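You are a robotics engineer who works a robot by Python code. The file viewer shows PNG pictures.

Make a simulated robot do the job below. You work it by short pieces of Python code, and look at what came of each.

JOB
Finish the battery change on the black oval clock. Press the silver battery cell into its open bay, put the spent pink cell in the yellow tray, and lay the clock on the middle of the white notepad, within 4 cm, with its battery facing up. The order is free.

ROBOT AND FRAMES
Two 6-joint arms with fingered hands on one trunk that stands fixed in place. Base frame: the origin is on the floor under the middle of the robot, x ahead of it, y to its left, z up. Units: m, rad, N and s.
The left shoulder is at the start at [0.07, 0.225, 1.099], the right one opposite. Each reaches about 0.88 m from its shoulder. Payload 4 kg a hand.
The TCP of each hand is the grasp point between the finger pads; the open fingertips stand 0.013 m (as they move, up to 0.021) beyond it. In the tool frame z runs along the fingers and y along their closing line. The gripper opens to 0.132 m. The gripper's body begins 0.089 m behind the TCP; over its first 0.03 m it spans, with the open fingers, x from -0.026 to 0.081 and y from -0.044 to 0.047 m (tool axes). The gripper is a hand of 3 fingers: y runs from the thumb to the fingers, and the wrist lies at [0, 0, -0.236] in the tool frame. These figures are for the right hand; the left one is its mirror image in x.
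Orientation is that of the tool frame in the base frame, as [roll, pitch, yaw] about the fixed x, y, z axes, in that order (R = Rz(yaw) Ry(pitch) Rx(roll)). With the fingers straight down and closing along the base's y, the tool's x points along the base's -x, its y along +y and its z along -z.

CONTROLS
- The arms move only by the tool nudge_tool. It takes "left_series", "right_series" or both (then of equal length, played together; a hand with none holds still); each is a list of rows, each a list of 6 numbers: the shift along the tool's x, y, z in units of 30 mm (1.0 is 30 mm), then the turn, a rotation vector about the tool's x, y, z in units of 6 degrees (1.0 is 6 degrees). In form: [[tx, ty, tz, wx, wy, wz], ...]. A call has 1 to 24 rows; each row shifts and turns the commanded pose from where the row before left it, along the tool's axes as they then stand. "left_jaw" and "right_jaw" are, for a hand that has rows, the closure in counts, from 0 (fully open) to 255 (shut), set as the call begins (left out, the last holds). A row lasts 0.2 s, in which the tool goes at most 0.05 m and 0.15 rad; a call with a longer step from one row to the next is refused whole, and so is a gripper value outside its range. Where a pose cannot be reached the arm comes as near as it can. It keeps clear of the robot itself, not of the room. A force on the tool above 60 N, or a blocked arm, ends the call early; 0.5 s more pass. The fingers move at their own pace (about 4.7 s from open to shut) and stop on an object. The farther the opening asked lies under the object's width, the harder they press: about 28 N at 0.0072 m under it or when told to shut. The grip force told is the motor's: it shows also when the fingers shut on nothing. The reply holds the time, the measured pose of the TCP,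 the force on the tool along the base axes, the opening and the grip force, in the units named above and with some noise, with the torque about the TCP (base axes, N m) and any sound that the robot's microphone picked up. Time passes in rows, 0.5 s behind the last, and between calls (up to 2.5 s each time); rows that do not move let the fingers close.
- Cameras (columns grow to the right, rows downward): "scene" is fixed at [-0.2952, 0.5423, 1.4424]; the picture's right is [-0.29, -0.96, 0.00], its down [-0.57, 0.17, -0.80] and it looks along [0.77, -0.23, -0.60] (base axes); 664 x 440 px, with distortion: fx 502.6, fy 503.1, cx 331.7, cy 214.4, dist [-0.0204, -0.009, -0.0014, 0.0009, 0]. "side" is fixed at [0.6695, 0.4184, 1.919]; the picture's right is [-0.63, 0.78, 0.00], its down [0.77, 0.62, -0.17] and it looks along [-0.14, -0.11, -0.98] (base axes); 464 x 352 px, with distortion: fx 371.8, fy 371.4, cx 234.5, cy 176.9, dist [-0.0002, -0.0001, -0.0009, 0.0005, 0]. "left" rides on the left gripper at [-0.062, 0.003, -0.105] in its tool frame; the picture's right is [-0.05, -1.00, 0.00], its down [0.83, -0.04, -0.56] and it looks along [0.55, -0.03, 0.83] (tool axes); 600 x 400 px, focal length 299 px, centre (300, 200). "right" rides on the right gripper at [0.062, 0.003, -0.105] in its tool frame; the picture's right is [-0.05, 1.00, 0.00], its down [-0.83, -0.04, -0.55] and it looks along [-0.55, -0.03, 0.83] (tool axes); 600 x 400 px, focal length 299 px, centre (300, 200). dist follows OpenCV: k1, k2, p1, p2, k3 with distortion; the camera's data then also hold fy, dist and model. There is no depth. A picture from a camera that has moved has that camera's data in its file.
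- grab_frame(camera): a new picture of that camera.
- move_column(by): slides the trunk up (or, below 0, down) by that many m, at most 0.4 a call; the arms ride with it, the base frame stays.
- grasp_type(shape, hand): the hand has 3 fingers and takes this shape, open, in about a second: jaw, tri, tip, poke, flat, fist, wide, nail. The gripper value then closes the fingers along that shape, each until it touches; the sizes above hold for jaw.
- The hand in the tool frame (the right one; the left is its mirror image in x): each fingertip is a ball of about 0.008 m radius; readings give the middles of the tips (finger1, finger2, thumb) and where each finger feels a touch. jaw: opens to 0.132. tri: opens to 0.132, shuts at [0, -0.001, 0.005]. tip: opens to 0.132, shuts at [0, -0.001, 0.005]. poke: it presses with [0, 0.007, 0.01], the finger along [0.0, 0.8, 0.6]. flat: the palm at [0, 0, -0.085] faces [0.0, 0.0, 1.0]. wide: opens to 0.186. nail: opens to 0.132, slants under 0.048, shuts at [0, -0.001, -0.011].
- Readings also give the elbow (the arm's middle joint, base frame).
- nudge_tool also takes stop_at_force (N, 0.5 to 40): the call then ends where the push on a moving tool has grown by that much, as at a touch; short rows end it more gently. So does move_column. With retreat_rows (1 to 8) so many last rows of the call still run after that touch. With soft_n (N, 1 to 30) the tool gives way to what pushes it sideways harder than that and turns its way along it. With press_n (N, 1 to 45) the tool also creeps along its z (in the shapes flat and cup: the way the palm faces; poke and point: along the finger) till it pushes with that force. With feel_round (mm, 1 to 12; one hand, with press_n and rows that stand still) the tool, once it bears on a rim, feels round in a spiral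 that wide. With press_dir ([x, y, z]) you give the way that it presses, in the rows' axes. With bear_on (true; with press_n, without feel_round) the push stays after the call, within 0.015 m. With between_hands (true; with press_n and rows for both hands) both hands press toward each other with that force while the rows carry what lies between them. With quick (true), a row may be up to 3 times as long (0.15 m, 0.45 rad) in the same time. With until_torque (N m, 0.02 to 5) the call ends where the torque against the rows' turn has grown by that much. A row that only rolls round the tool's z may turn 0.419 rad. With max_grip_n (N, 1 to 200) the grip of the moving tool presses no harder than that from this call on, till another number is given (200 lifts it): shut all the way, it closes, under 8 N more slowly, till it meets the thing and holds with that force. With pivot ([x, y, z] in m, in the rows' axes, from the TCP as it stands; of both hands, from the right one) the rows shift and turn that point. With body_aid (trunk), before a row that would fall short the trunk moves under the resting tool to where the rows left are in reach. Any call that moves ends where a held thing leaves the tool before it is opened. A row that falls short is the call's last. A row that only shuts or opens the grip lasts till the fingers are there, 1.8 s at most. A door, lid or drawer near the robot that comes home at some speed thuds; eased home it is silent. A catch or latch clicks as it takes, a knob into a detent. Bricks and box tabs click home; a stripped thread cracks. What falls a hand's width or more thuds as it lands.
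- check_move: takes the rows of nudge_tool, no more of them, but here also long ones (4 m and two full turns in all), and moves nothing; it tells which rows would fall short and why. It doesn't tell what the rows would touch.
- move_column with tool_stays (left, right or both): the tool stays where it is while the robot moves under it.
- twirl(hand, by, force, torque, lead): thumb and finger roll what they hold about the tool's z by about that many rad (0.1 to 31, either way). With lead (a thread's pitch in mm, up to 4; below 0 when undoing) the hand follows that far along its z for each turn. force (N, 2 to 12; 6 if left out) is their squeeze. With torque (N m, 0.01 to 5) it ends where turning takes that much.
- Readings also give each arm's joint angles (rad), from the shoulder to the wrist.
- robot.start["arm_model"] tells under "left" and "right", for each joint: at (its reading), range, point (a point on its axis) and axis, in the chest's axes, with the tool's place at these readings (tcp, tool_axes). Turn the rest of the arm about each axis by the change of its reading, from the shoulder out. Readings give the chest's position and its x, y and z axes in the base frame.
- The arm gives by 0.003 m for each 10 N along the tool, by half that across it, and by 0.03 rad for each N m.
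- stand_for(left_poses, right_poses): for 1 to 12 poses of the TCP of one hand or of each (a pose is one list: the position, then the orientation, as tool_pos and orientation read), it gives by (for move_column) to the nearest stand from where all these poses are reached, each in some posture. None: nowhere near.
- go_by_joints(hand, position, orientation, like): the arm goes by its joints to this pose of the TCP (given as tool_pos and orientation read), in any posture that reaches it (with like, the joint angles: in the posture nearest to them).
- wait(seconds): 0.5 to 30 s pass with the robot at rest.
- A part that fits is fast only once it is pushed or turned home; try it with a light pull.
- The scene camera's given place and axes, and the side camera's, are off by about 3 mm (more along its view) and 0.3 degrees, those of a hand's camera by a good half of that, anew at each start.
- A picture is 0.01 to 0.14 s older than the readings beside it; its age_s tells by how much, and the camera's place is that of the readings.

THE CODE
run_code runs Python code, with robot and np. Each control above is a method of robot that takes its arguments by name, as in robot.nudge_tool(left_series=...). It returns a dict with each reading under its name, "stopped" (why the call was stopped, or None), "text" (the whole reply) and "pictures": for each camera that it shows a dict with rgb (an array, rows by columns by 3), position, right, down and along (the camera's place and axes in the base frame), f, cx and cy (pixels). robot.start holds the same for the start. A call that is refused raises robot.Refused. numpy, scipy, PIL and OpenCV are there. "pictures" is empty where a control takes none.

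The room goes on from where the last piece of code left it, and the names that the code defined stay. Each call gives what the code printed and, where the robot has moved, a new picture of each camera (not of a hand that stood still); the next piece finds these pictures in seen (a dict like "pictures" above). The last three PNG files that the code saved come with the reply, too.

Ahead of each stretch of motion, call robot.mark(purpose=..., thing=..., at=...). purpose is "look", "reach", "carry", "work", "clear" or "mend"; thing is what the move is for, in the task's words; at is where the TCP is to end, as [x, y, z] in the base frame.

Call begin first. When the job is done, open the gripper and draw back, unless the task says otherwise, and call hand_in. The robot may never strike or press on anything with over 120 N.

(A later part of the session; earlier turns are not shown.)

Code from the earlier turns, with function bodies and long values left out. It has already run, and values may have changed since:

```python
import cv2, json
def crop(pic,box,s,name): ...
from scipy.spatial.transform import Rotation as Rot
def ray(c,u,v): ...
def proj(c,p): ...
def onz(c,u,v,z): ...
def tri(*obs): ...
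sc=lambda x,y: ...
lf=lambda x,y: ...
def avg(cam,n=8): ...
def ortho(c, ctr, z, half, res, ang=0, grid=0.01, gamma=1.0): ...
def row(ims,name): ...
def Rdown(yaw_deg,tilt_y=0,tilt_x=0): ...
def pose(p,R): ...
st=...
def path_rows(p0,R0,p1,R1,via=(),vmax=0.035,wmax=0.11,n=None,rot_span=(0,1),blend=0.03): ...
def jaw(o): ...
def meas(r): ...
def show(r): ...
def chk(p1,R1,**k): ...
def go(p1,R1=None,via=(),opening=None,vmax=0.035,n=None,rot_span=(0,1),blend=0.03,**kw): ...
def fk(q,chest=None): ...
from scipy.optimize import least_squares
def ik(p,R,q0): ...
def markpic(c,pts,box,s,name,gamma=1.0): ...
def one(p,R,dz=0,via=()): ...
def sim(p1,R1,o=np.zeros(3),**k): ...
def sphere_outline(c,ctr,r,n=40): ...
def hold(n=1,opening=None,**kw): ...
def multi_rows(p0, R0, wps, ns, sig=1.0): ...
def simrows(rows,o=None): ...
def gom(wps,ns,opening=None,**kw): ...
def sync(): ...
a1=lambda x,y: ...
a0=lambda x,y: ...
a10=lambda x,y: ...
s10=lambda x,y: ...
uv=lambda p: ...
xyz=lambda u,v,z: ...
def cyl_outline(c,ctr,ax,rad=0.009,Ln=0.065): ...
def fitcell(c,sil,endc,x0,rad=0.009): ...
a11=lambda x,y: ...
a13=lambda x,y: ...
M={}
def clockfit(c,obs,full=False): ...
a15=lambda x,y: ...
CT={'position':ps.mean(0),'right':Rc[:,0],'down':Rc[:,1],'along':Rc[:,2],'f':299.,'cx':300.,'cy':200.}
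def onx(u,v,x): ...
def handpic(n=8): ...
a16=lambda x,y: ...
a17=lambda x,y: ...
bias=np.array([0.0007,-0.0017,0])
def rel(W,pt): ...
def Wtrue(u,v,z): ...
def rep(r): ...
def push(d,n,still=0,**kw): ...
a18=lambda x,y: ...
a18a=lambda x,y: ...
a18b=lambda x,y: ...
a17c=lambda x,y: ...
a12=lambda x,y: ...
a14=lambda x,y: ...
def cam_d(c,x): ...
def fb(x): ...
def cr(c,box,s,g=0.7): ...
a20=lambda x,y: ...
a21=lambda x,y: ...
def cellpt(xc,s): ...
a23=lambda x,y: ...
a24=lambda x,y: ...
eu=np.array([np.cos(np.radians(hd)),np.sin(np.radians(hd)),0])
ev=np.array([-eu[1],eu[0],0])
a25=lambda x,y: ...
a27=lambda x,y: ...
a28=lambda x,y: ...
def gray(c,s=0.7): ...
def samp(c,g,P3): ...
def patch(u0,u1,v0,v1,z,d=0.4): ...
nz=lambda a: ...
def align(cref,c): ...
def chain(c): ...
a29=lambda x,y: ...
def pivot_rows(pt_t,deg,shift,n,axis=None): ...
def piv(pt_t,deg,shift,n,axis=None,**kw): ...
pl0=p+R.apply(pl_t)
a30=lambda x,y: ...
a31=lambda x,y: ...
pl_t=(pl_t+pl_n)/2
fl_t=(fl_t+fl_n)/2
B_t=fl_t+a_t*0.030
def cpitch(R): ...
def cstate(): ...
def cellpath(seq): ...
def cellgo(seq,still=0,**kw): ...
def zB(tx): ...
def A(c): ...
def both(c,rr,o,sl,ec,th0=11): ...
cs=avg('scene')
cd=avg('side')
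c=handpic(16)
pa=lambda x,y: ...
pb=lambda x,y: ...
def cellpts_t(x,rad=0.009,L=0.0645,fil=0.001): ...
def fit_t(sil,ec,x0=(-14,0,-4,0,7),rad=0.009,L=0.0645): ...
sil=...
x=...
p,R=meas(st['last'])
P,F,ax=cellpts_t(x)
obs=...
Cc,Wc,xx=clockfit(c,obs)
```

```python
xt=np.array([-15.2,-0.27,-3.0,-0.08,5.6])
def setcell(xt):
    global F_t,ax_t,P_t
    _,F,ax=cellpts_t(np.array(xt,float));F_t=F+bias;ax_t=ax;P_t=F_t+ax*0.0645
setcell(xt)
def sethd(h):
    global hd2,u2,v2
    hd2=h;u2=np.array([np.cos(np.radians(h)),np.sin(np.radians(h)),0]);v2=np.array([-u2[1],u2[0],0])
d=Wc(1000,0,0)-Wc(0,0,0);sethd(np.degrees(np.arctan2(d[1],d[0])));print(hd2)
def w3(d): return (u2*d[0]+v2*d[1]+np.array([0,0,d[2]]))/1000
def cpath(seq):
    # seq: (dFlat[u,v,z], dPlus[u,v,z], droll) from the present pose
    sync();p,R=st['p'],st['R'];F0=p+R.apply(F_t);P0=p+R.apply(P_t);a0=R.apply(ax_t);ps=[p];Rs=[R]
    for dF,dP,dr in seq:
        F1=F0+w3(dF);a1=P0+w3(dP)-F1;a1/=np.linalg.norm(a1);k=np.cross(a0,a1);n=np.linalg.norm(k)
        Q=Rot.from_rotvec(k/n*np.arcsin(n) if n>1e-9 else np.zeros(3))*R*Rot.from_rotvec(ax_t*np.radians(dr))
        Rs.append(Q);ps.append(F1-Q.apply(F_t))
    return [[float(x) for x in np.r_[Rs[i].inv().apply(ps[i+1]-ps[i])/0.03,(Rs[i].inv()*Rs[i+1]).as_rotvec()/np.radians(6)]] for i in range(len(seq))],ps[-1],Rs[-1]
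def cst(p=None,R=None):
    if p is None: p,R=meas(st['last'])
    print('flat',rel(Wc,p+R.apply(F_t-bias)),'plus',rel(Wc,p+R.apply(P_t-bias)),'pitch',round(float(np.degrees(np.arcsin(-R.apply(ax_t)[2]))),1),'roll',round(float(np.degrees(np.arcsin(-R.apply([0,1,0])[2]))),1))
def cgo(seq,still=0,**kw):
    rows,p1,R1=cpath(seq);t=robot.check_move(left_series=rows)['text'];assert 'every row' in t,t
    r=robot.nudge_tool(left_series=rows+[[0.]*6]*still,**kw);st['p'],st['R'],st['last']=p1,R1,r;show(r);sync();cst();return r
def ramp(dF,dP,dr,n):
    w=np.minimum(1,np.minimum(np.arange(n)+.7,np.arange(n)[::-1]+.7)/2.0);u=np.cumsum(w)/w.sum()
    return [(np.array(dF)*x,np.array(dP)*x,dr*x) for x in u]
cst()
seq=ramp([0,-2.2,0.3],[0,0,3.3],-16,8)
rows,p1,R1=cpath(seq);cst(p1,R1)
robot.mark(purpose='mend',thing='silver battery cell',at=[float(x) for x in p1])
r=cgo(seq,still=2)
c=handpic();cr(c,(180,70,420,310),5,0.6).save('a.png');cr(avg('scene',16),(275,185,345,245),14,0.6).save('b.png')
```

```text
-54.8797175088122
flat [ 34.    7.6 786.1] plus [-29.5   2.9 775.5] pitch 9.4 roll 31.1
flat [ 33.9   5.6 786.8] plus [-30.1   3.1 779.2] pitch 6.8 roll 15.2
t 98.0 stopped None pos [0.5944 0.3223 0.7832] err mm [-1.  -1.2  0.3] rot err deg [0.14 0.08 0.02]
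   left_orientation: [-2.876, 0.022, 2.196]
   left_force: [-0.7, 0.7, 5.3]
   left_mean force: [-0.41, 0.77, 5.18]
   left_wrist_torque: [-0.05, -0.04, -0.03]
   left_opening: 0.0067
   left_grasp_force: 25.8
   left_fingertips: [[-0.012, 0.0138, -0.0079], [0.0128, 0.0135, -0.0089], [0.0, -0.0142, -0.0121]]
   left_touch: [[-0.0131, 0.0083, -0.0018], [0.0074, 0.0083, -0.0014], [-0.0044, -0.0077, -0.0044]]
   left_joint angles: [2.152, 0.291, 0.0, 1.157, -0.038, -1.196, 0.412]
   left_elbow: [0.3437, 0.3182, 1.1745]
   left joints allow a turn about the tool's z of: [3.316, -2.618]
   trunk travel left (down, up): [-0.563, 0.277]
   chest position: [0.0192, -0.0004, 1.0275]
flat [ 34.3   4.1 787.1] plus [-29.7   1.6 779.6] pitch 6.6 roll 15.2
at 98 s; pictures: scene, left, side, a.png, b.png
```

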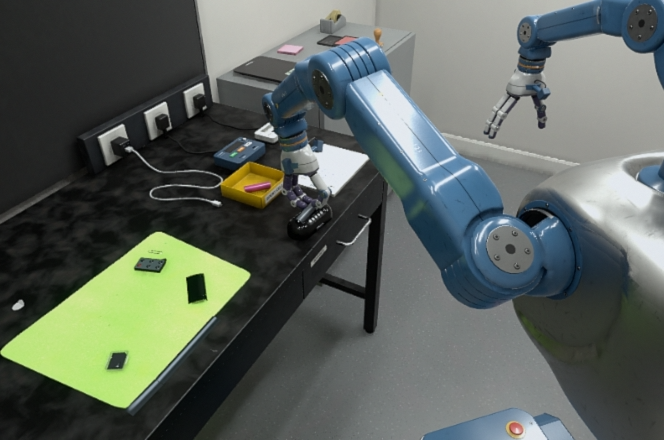

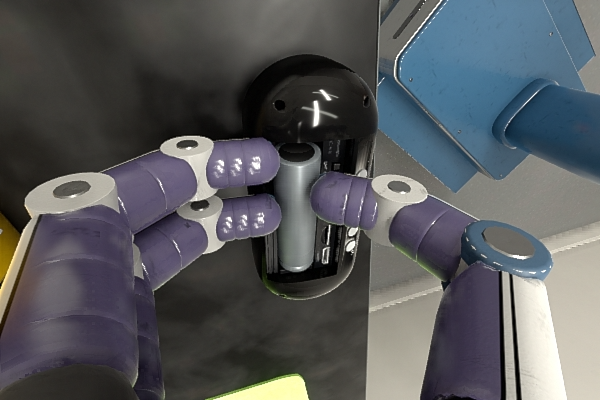

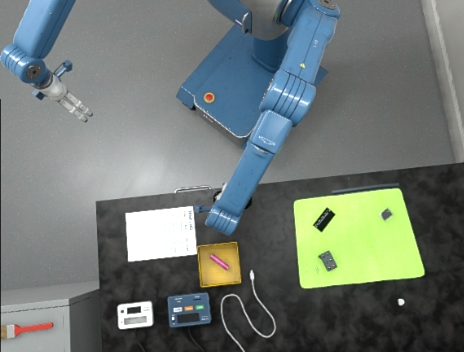

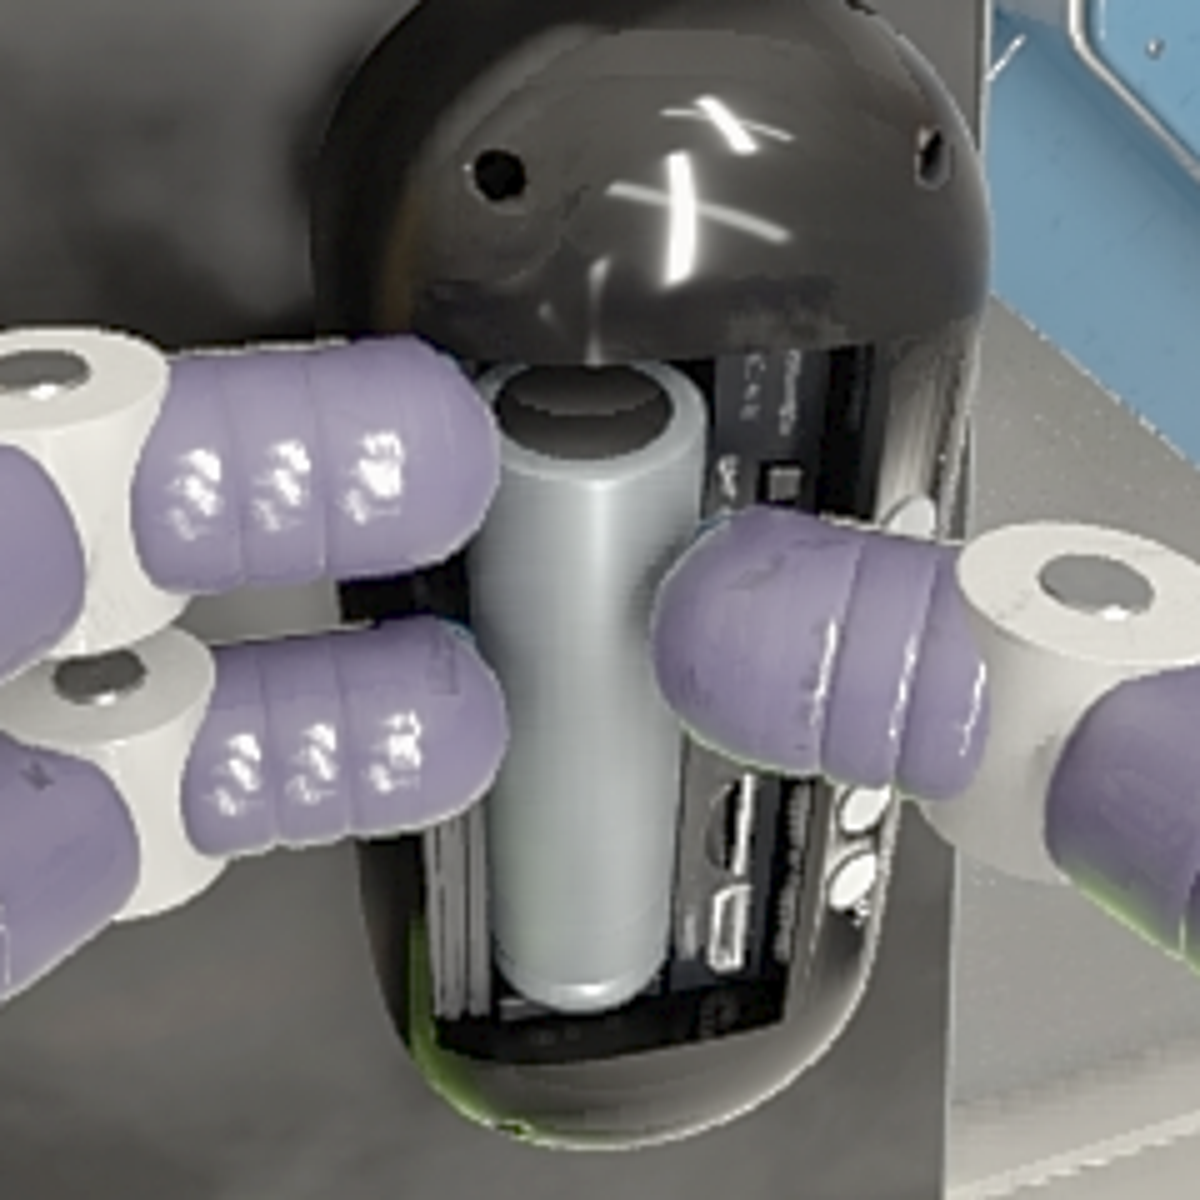

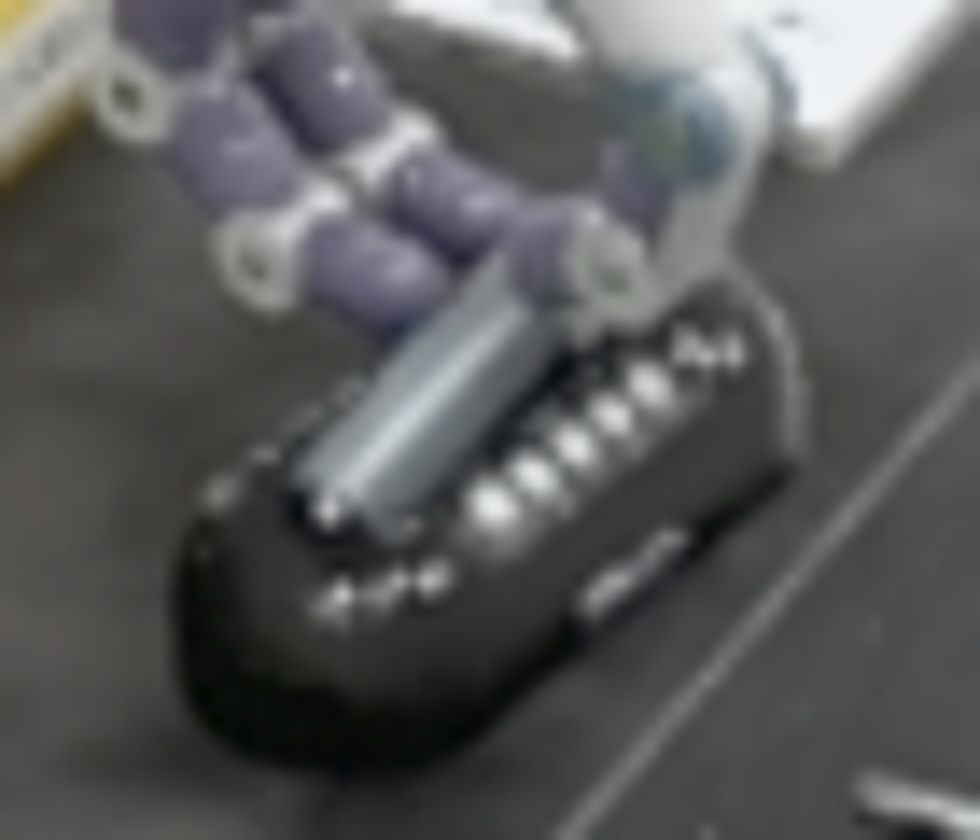

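```python
def fit2(c,obs,sil,ec,org=(180,70),s=5,flat=True):
    global Cc,Wc,xx,xt
    f=lambda x,y:(org[0]+x/s-.5,org[1]+y/s-.5)
    o={k:(c,*f(*v)) for k,v in obs.items()}
    full=clockfit(c,o,True);fl=clockfit(c,o);Cc,Wc,xx=fl if flat else full
    print({k:tuple((proj(c,Wc(*M[k]))[0]-o[k][1:]).round(1)) for k in o})
    d=Wc(1000,0,0)-Wc(0,0,0);sethd(np.degrees(np.arctan2(d[1],d[0])));print('heading',round(hd2,1),'centre',Wc(1,-4.5,768))
    if sil:
        xt,e,sd=fit_t([f(*q) for q in sil],np.array(f(*ec)),rad=0.0091);print('cell in tool',xt.round(2),round(e,2));setcell(xt);cst()
    return o
o1=fit2(c,dict(corner=(783,1020),ledgeEnd=(668,992),farL=(517,1130),b5=(853,880),b4=(862,806),usb2=(729,927),sw=(783,482),scrL=(500,175),scrR=(932,155),b1=(908,525)),
 [(708,425),(700,510),(680,760),(674,870),(668,945),(585,1013),(640,993),(530,998),(497,960),(470,590),(490,830)],(585,405))
c1=c
markpic(c,[Wc(*M[k]) for k in M],(255,215,375,315),10,'a.png',0.5)
```

```text
clock du,dv,yaw,dz,roll,pitch [  2.8  -36.87 -15.65  -1.06  -0.66   0.86] res 1.56
clock du,dv,yaw,dz,roll,pitch [  3.45 -36.56 -15.46  -0.26] res 1.72
{'corner': (np.float64(0.6), np.float64(0.1)), 'ledgeEnd': (np.float64(0.2), np.float64(-0.8)), 'farL': (np.float64(-1.5), np.float64(0.3)), 'b5': (np.float64(-0.1), np.float64(-0.6)), 'b4': (np.float64(0.9), np.float64(-1.3)), 'usb2': (np.float64(0.3), np.float64(0.1)), 'sw': (np.float64(-1.2), np.float64(1.7)), 'scrL': (np.float64(0.2), np.float64(0.1)), 'scrR': (np.float64(0.1), np.float64(-0.6)), 'b1': (np.float64(0.5), np.float64(0.7))}
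heading -53.5 centre [0.5761 0.331  0.7677]
cell in tool [-14.58   1.61  -1.87  -2.13   7.92] 0.8
flat [ 33.4   6.9 785.2] plus [-30.3   3.1 775.9] pitch 8.3 roll 15.2
at 98 s; pictures: a.png
```

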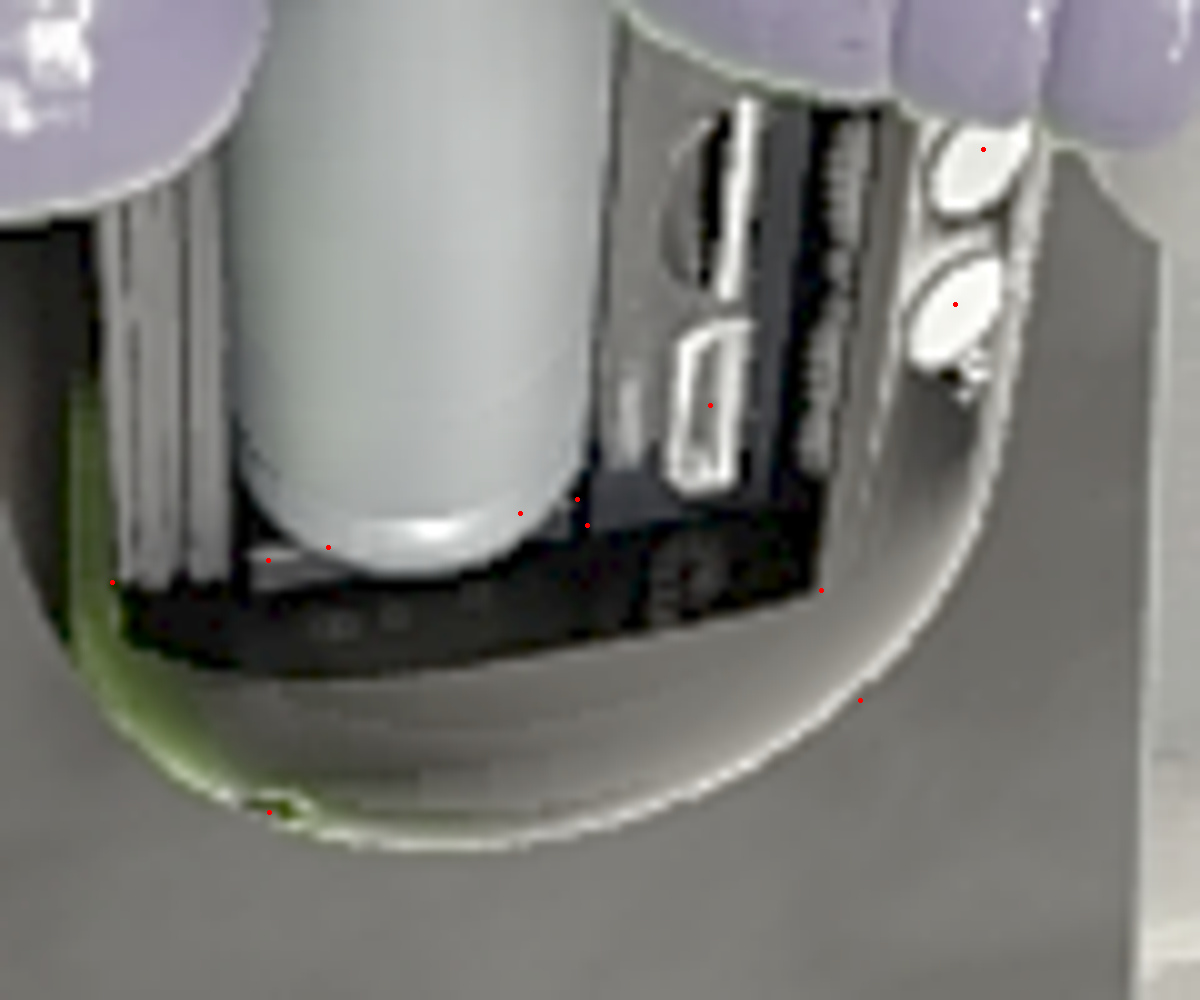

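```python
f=robot.grab_frame(camera='left');print(f.keys()); print(f.get('text'))
t=robot.check_move(left_series=[[0.]*6]);print(t.keys(),t['text'])
```

```text
dict_keys(['stopped', 'text', 'taken', 'pictures'])
taken
dict_keys(['stopped', 'text', 'every row is in reach', 'left fingertips at the last pose, as now bent (base frame)', 'pictures']) every row is in reach
left fingertips at the last pose, as now bent (base frame): [[0.614, 0.322, 0.785], [0.599, 0.341, 0.786], [0.586, 0.316, 0.796]]
at 98 s; pictures: scene, side
```

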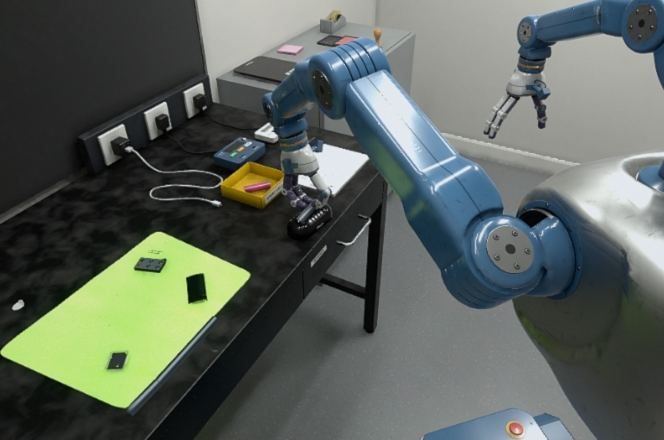

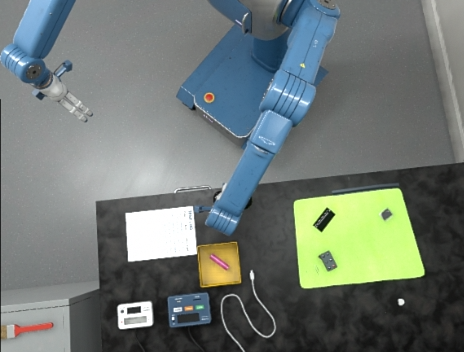

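```python
def tips(r=None):
    r=r or st['last'];p,R=meas(r)
    for n,t in zip(('f1','f2','th'),r['left_fingertips']): print(n,'ball',rel(Wc,p+R.apply(np.array(t)-bias)))
    print('touch',[rel(Wc,p+R.apply(np.array(t)-bias)) for t in (r.get('left_touch') or []) if t is not None])
    F=np.array(r.get('left_mean force',r['left_force']));T=np.array(r['left_wrist_torque'])
    print('TCP',rel(Wc,p-R.apply(bias)),'F uvz',np.round([F@u2,F@v2,F[2]],2),'T uvz',np.round([T@u2,T@v2,T[2]],3))
tips()
cr(c,(255,130,355,230),12,0.5).save('a.png')
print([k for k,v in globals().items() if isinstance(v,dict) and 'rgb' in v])
```

```text
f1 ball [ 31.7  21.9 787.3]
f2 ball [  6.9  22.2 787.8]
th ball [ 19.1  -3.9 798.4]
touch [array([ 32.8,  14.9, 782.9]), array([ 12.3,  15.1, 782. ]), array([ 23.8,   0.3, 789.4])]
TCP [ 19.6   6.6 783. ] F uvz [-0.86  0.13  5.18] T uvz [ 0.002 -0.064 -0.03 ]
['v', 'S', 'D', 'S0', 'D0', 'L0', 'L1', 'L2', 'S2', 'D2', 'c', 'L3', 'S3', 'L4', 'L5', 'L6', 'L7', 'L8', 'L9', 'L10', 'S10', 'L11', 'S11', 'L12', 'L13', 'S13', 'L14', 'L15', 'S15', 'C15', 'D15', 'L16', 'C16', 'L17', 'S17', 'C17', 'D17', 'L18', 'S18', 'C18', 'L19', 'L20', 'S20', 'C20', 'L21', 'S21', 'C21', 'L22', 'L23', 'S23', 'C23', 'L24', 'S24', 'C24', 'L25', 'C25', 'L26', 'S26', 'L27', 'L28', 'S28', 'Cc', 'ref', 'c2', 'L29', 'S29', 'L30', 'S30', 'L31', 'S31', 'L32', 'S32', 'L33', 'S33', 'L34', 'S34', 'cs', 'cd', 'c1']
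at 98 s; pictures: a.png
```

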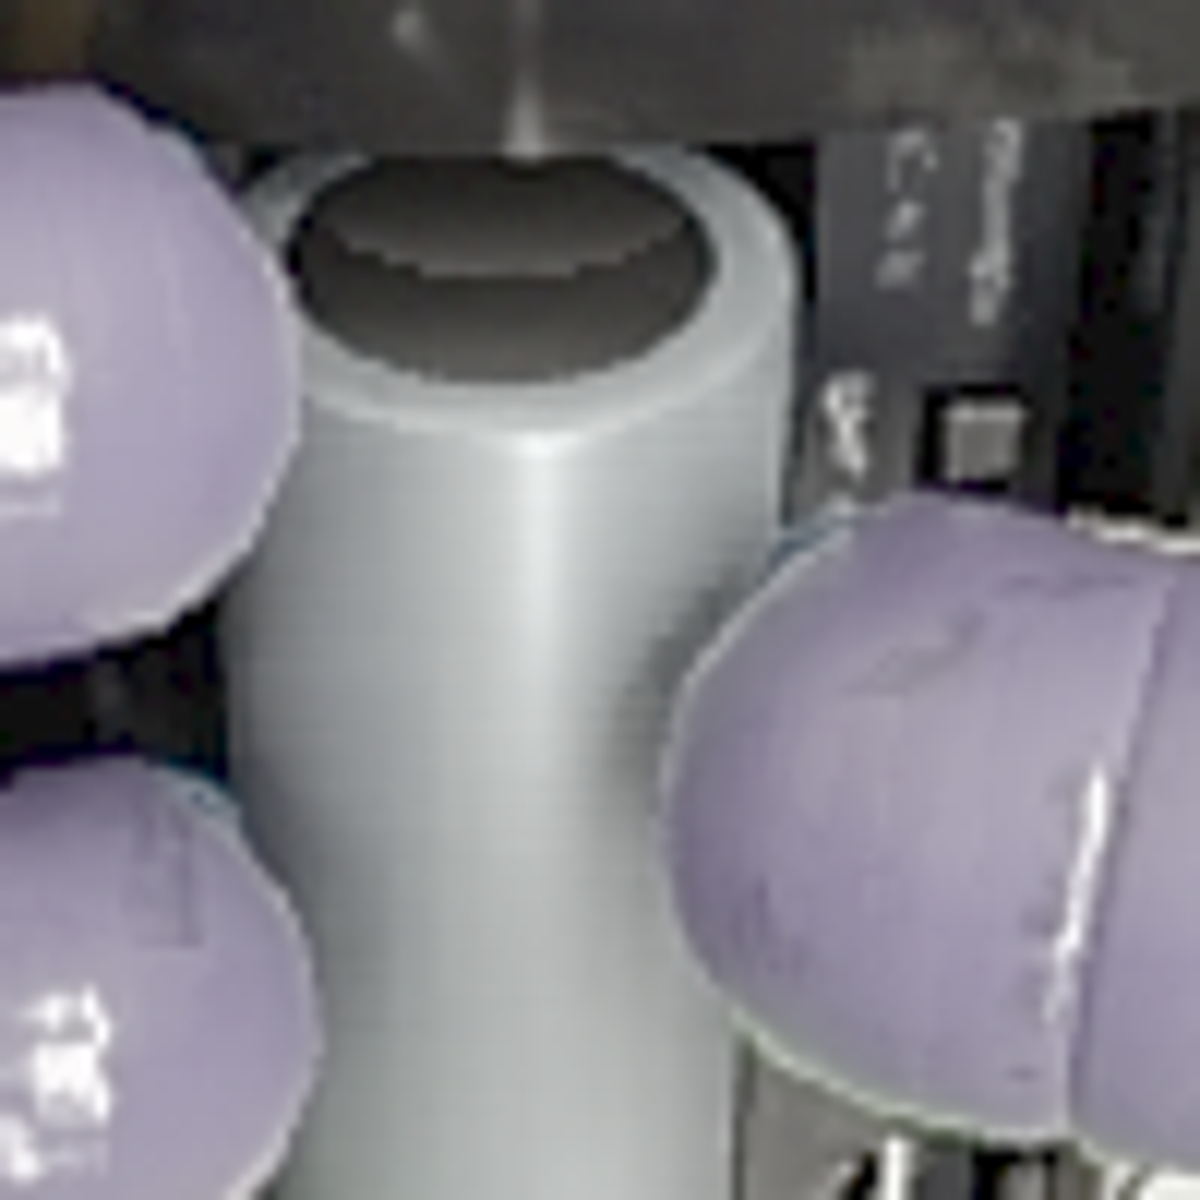

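```python
seq=ramp([0,-2.5,0.0],[0,0.3,3.3],-22,11)
rows,p1,R1=cpath(seq);cst(p1,R1)
for n,t in zip(('f1','f2','th'),st['last']['left_fingertips']): print(n,rel(Wc,p1+R1.apply(np.array(t)-bias)))
robot.mark(purpose='mend',thing='silver battery cell',at=[float(x) for x in p1])
r=cgo(seq,still=2);tips()
c=handpic();cr(c,(180,70,420,310),5,0.6).save('a.png');cr(avg('scene',16),(275,185,345,245),14,0.6).save('b.png')
```

```text
flat [ 33.4   4.4 785.8] plus [-30.8   3.4 779.7] pitch 5.4 roll -6.8
f1 [ 32.   17.5 793.5]
f2 [  7.2  17.2 795.6]
th [ 19.9 -10.7 794.9]
t 101.1 stopped None pos [0.5915 0.3211 0.7846] err mm [-1.3 -0.2  0.5] rot err deg [ 0.19 -0.25  0.22]
   left_orientation: [3.018, -0.047, 2.208]
   left_force: [-1.7, -1.3, 3.6]
   left_mean force: [-0.79, -0.46, 3.9]
   left_wrist_torque: [-0.07, -0.02, -0.01]
   left_opening: 0.004
   left_grasp_force: 25.7
   left_fingertips: [[-0.0121, 0.0146, -0.0101], [0.0124, -0.0011, -0.0184], [0.0003, -0.013, -0.0116]]
   left_touch: [[-0.0124, 0.0102, -0.0022], -, [-0.0045, -0.008, -0.0016]]
   left_joint angles: [2.367, 0.202, 0.0, 1.59, -0.379, -0.693, 0.766]
   left_elbow: [0.3103, 0.2894, 1.234]
   left joints allow a turn about the tool's z of: [3.665, -2.269]
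   trunk travel left (down, up): [-0.563, 0.277]
   chest position: [0.0192, -0.0005, 1.0276]
flat [ 32.8   3.3 786.2] plus [-31.4   2.1 780.2] pitch 5.4 roll -7.1
f1 ball [ 31.5  16.9 796.3]
f2 ball [  7.3   0.3 803.7]
th ball [ 19.  -10.7 795. ]
touch [array([ 31.4,  13.5, 787.9]), array([ 23.3,  -4.5, 785.4])]
TCP [ 18.8   3.6 785. ] F uvz [-0.1  -0.91  3.9 ] T uvz [-0.026 -0.068 -0.01 ]
at 101 s; pictures: scene, left, side, a.png, b.png
```

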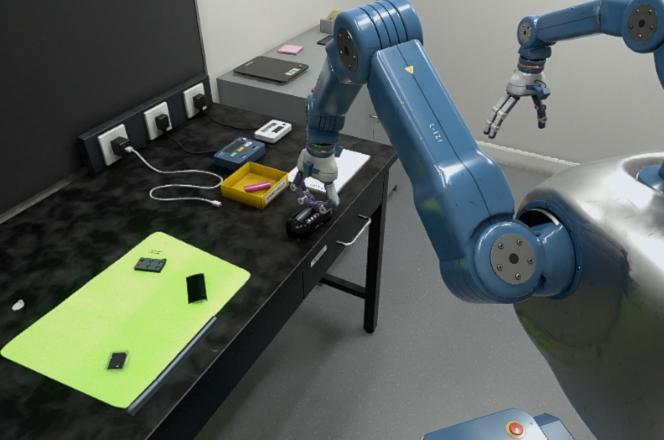

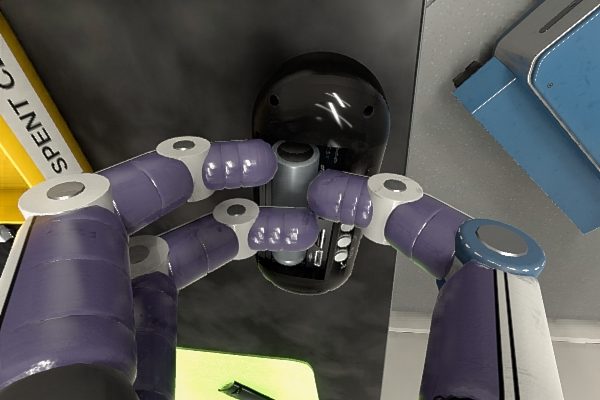

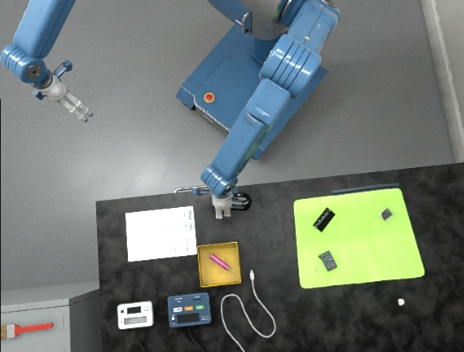

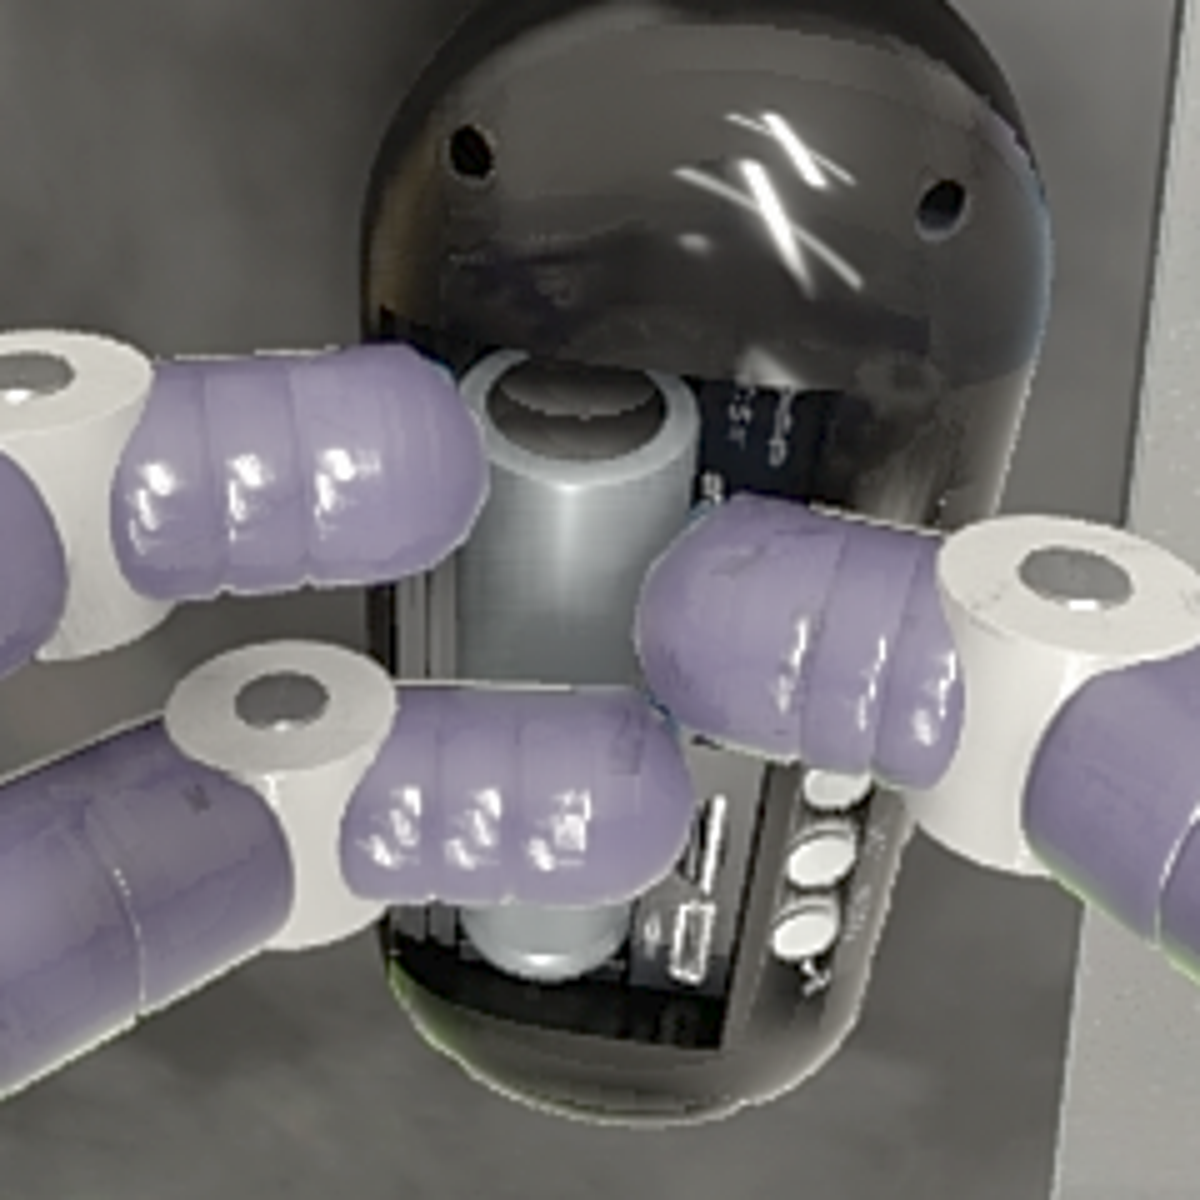

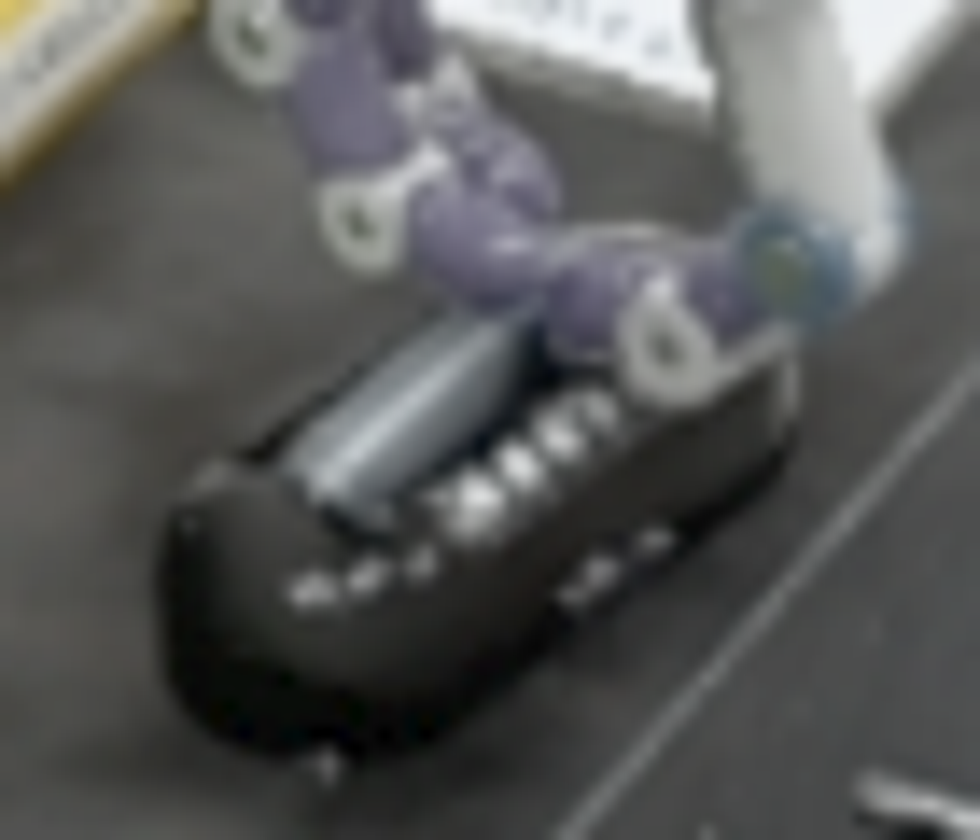

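```python
c2_=c
o2=fit2(c,dict(corner=(722,1050),ledgeEnd=(630,983),b5=(805,932),b4=(821,860),b3=(837,785),usb2=(692,942),scrL=(470,152),scrR=(941,205)),
 [(700,425),(692,505),(627,915),(600,963),(545,980),(490,958),(465,910),(458,620),(458,660),(462,385)],(576,405),flat=False)
tips()
markpic(c,[Wc(*M[k]) for k in M],(230,70,410,310),5,'a.png',0.5)
```

```text
clock du,dv,yaw,dz,roll,pitch [  2.99 -34.7  -17.28   0.36  -1.54   0.55] res 0.86
clock du,dv,yaw,dz,roll,pitch [  3.4  -34.43 -17.43   0.98] res 0.96
{'corner': (np.float64(-0.2), np.float64(0.3)), 'ledgeEnd': (np.float64(-0.1), np.float64(-0.5)), 'b5': (np.float64(-0.2), np.float64(0.4)), 'b4': (np.float64(-0.0), np.float64(0.1)), 'b3': (np.float64(0.3), np.float64(-0.9)), 'usb2': (np.float64(0.3), np.float64(0.2)), 'scrL': (np.float64(-0.2), np.float64(0.1)), 'scrR': (np.float64(0.1), np.float64(0.2))}
heading -55.3 centre [0.5769 0.3328 0.7684]
cell in tool [-15.07   2.12  -2.93   0.7   12.36] 1.3
flat [ 33.9   2.5 786.5] plus [-29.7   3.3 776.1] pitch 9.3 roll -7.1
f1 ball [ 31.6  15.4 795.5]
f2 ball [  7.9  -2.1 802.9]
th ball [ 20.  -12.5 794.1]
touch [array([ 31.7,  12.3, 787.1]), array([ 24.2,  -5.9, 784.6])]
TCP [ 19.5   2.1 784.2] F uvz [-0.07 -0.91  3.9 ] T uvz [-0.023 -0.069 -0.01 ]
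at 101 s; pictures: a.png
```

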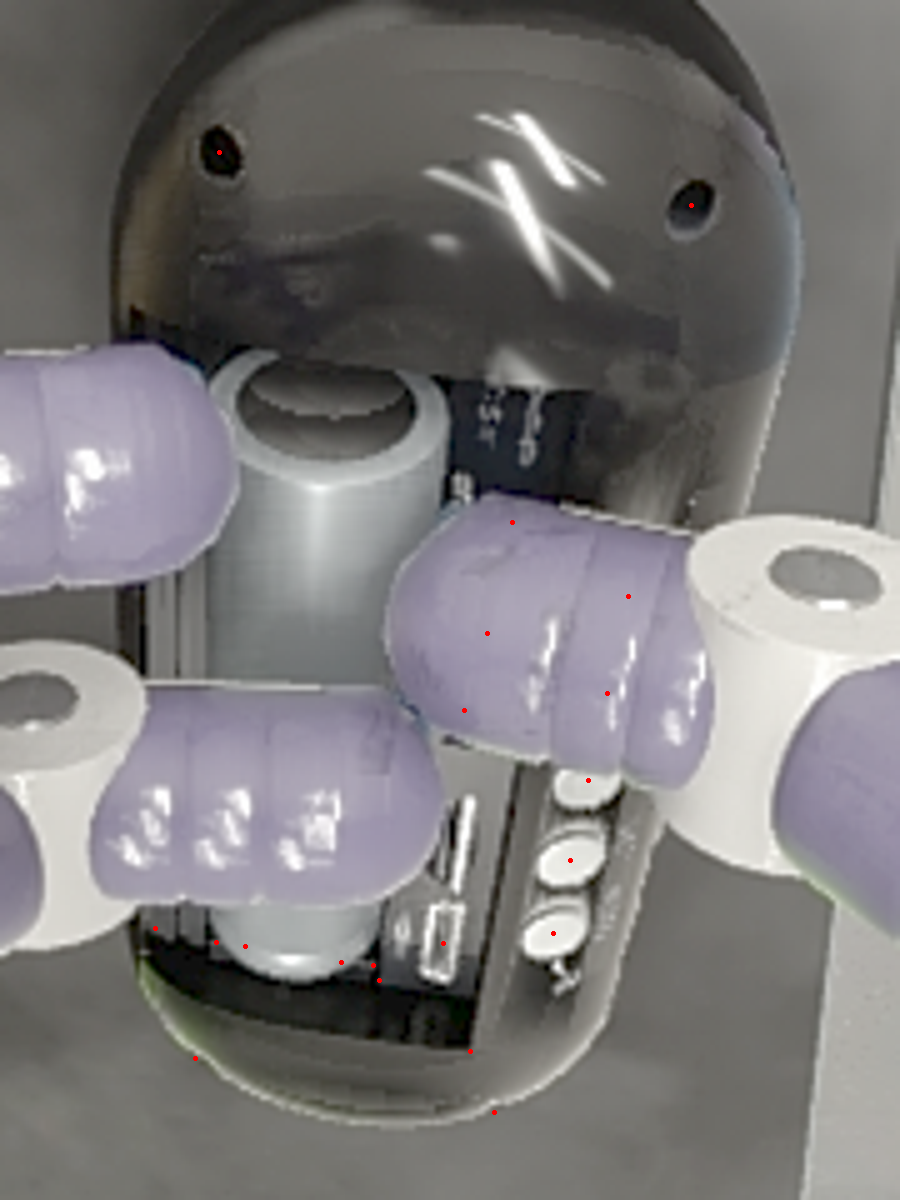

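```python
sync()
Cc,Wc,xx=clockfit(c,o2);Wf=Wc
def Wt(u,v,z): # true world point (clock flat, model z taken as absolute)
    q=Wf(u,v,z)+st['R'].apply(bias);q[2]=z/1000;return q
TH=Wt(40.1,3,797);tilt=14.7
Rsq=Rdown(hd2+90+2.5,0,tilt)
psq=TH-Rsq.apply([0,-0.0535,0.004])
print(psq,Rsq.as_euler('xyz'),[rel(Wf,psq+Rsq.apply(t)-st['R'].apply(bias)) for t in ([.012,.053,.005],[-.012,.053,.005])])
p0,R0=st['p'],st['R']
n=20;rv=(R0.inv()*Rsq).as_rotvec();ph=psq+[0,0,0.038]
zs=np.interp(np.arange(n+1),[0,1,2,3,4,5,6,8,11,16,20],[0,1.5,4.5,9.5,16.5,24,30,38,42,41,1000*(ph[2]-p0[2])])/1000
s=np.clip((np.arange(n+1)-3)/(n-3),0,1);s=s*s*(3-2*s)*0.7+0.3*s
ps=[np.r_[p0[:2]+(ph[:2]-p0[:2])*a,p0[2]+z] for a,z in zip(s,zs)];Rs=[R0*Rot.from_rotvec(rv*a) for a in s]
def torows(ps,Rs): return [[float(x) for x in np.r_[Rs[i].inv().apply(ps[i+1]-ps[i])/0.03,(Rs[i].inv()*Rs[i+1]).as_rotvec()/np.radians(6)]] for i in range(len(ps)-1)]
rows=torows(ps,Rs);print(np.linalg.norm(np.array(rows)[:,3:],axis=1).max()*np.radians(6))
print(robot.check_move(left_series=rows+torows([ph,psq],[Rsq,Rsq]))['text'])
Rpr=Rdown(hd2+90,0,-12.5);ppr=Wt(24,3,785)-Rpr.apply([0,-0.059,0.004])
print(robot.check_move(left_series=rows+torows([ph,psq,ppr],[Rsq,Rsq,Rpr]))['text'])
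```

```text
clock du,dv,yaw,dz,roll,pitch [  3.4  -34.43 -17.43   0.98] res 0.96
[0.5721 0.3464 0.7873] [-2.885   0.     -2.4922] [array([-62. , -13.7, 768.2]), array([-63.1,  10.3, 768.2])]
0.12912999905492595
every row is in reach
left fingertips at the last pose, as now bent (base frame): [[0.573, 0.367, 0.79], [0.562, 0.342, 0.801], [0.579, 0.339, 0.798]]
every row is in reach
left fingertips at the last pose, as now bent (base frame): [[0.567, 0.381, 0.812], [0.557, 0.354, 0.815], [0.573, 0.352, 0.807]]
at 101 s; pictures: scene, side
```

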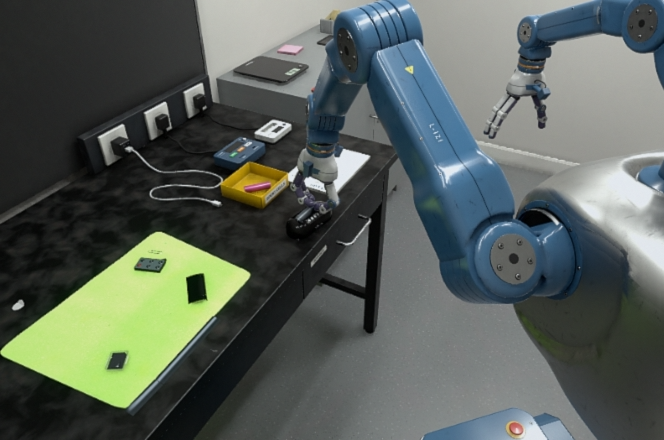

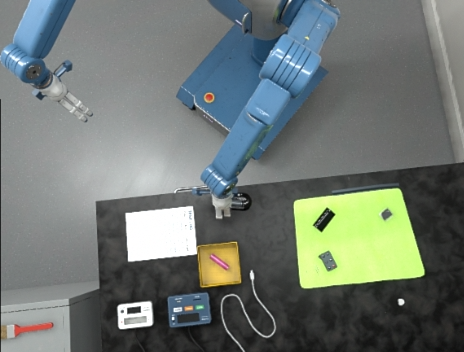

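```python
robot.mark(purpose='mend',thing='silver battery cell',at=[float(x) for x in psq])
def run(rows,p1,R1,**kw):
    r=robot.nudge_tool(left_series=rows,**kw);st['p'],st['R'],st['last']=np.array(p1),R1,r;show(r);return r
r=run(rows,ph,Rsq,left_jaw=jaw(0.106))
c=handpic();cr(c,(0,0,600,400),2,0.6).save('a.png');cr(avg('scene',16),(275,175,355,245),12,0.6).save('b.png')
```

```text
t 105.6 stopped None pos [0.574  0.3469 0.8223] err mm [ 1.9  0.5 -3. ] rot err deg [-0.08  0.01  0.01]
   left_orientation: [-2.884, -0.001, -2.492]
   left_force: [-0.6, 0.3, -0.7]
   left_wrist_torque: [-0.02, 0.0, -0.03]
   left_opening: 0.105
   left_grasp_force: 0.1
   left_fingertips: [[-0.012, 0.0607, 0.0052], [0.0122, 0.0615, 0.005], [0.0005, -0.0622, 0.0041]]
   left_joint angles: [2.531, 0.541, 0.0, 1.644, -0.272, -0.733, 2.059]
   left_elbow: [0.2551, 0.3913, 1.2375]
   left joints allow a turn about the tool's z of: [4.887, -0.873]
   trunk travel left (down, up): [-0.563, 0.277]
   chest position: [0.0201, 0.0009, 1.0291]
at 106 s; pictures: scene, left, side, a.png, b.png
```

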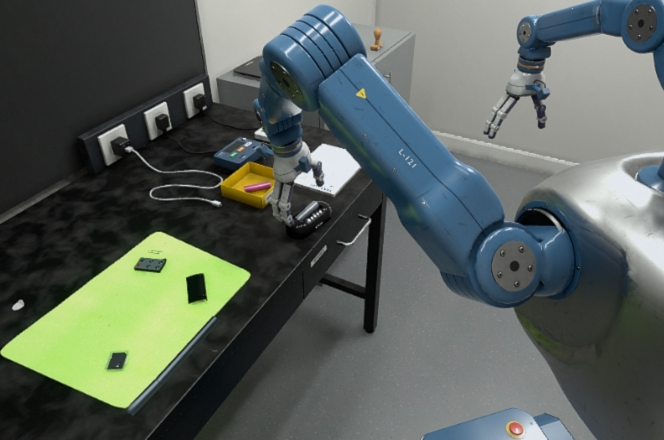

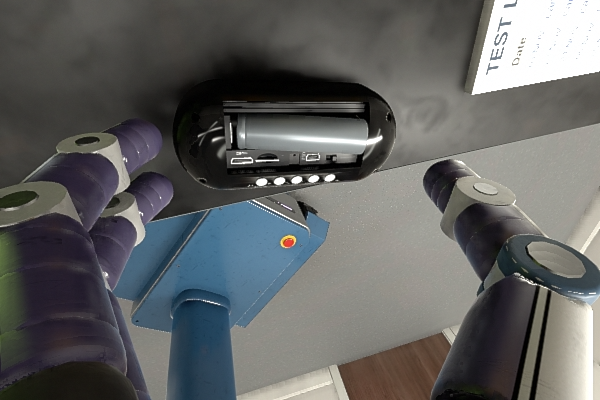

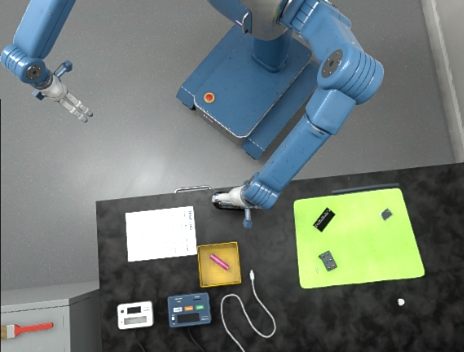

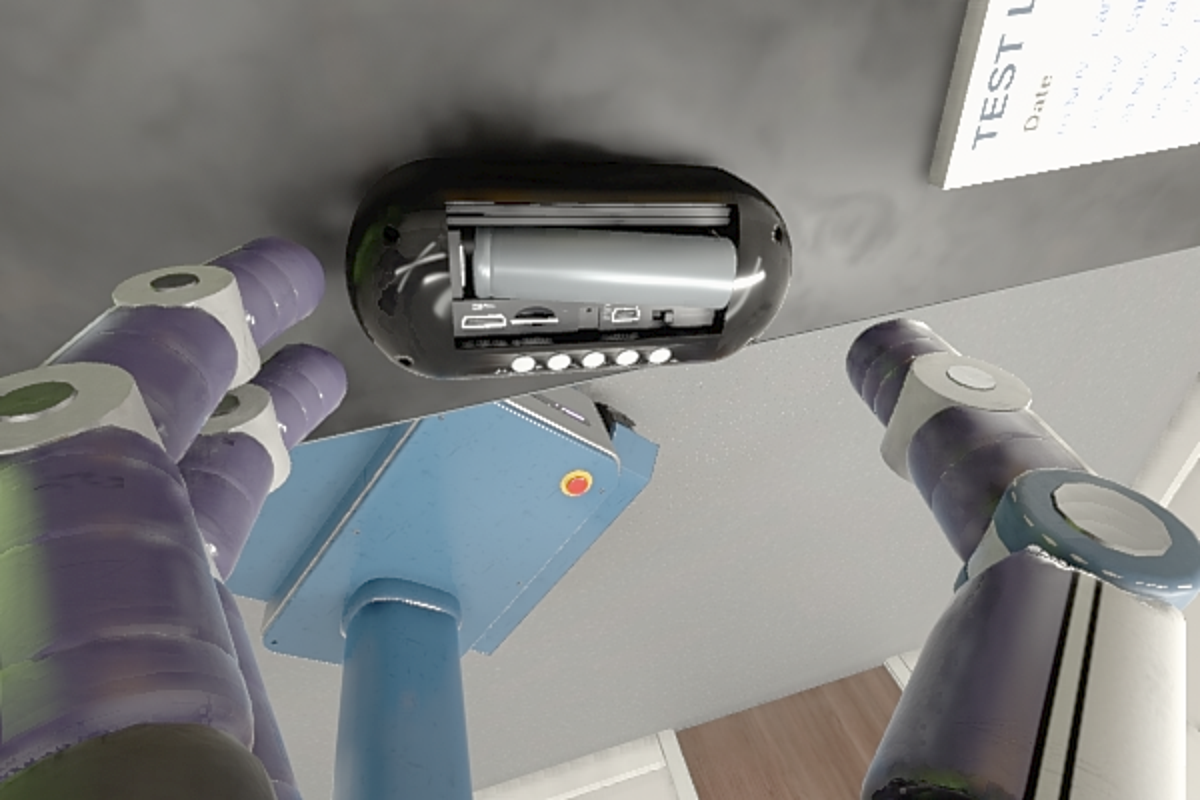

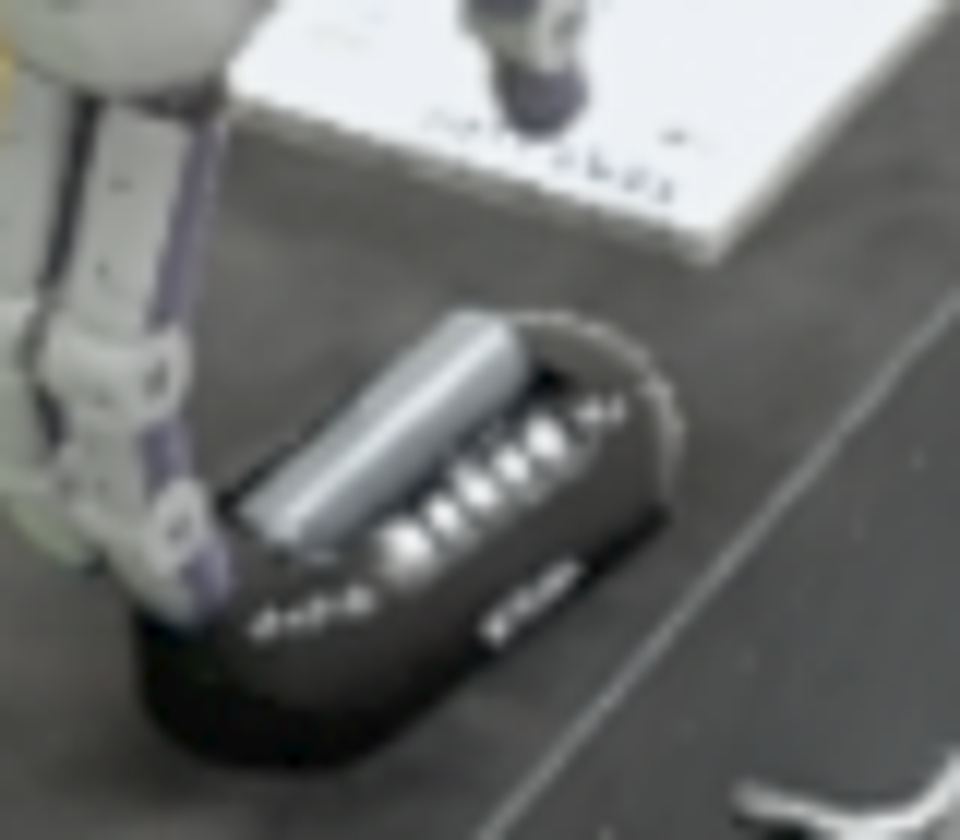

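```python
c=handpic(20);c3=c
cr(c,(165,60,405,200),5,0.55).save('a.png')
cr(c,(210,90,290,180),12,0.5).save('b.png')
cr(c,(320,90,400,180),12,0.5).save('c.png')
```

```text
at 106 s; pictures: a.png, b.png, c.png
```

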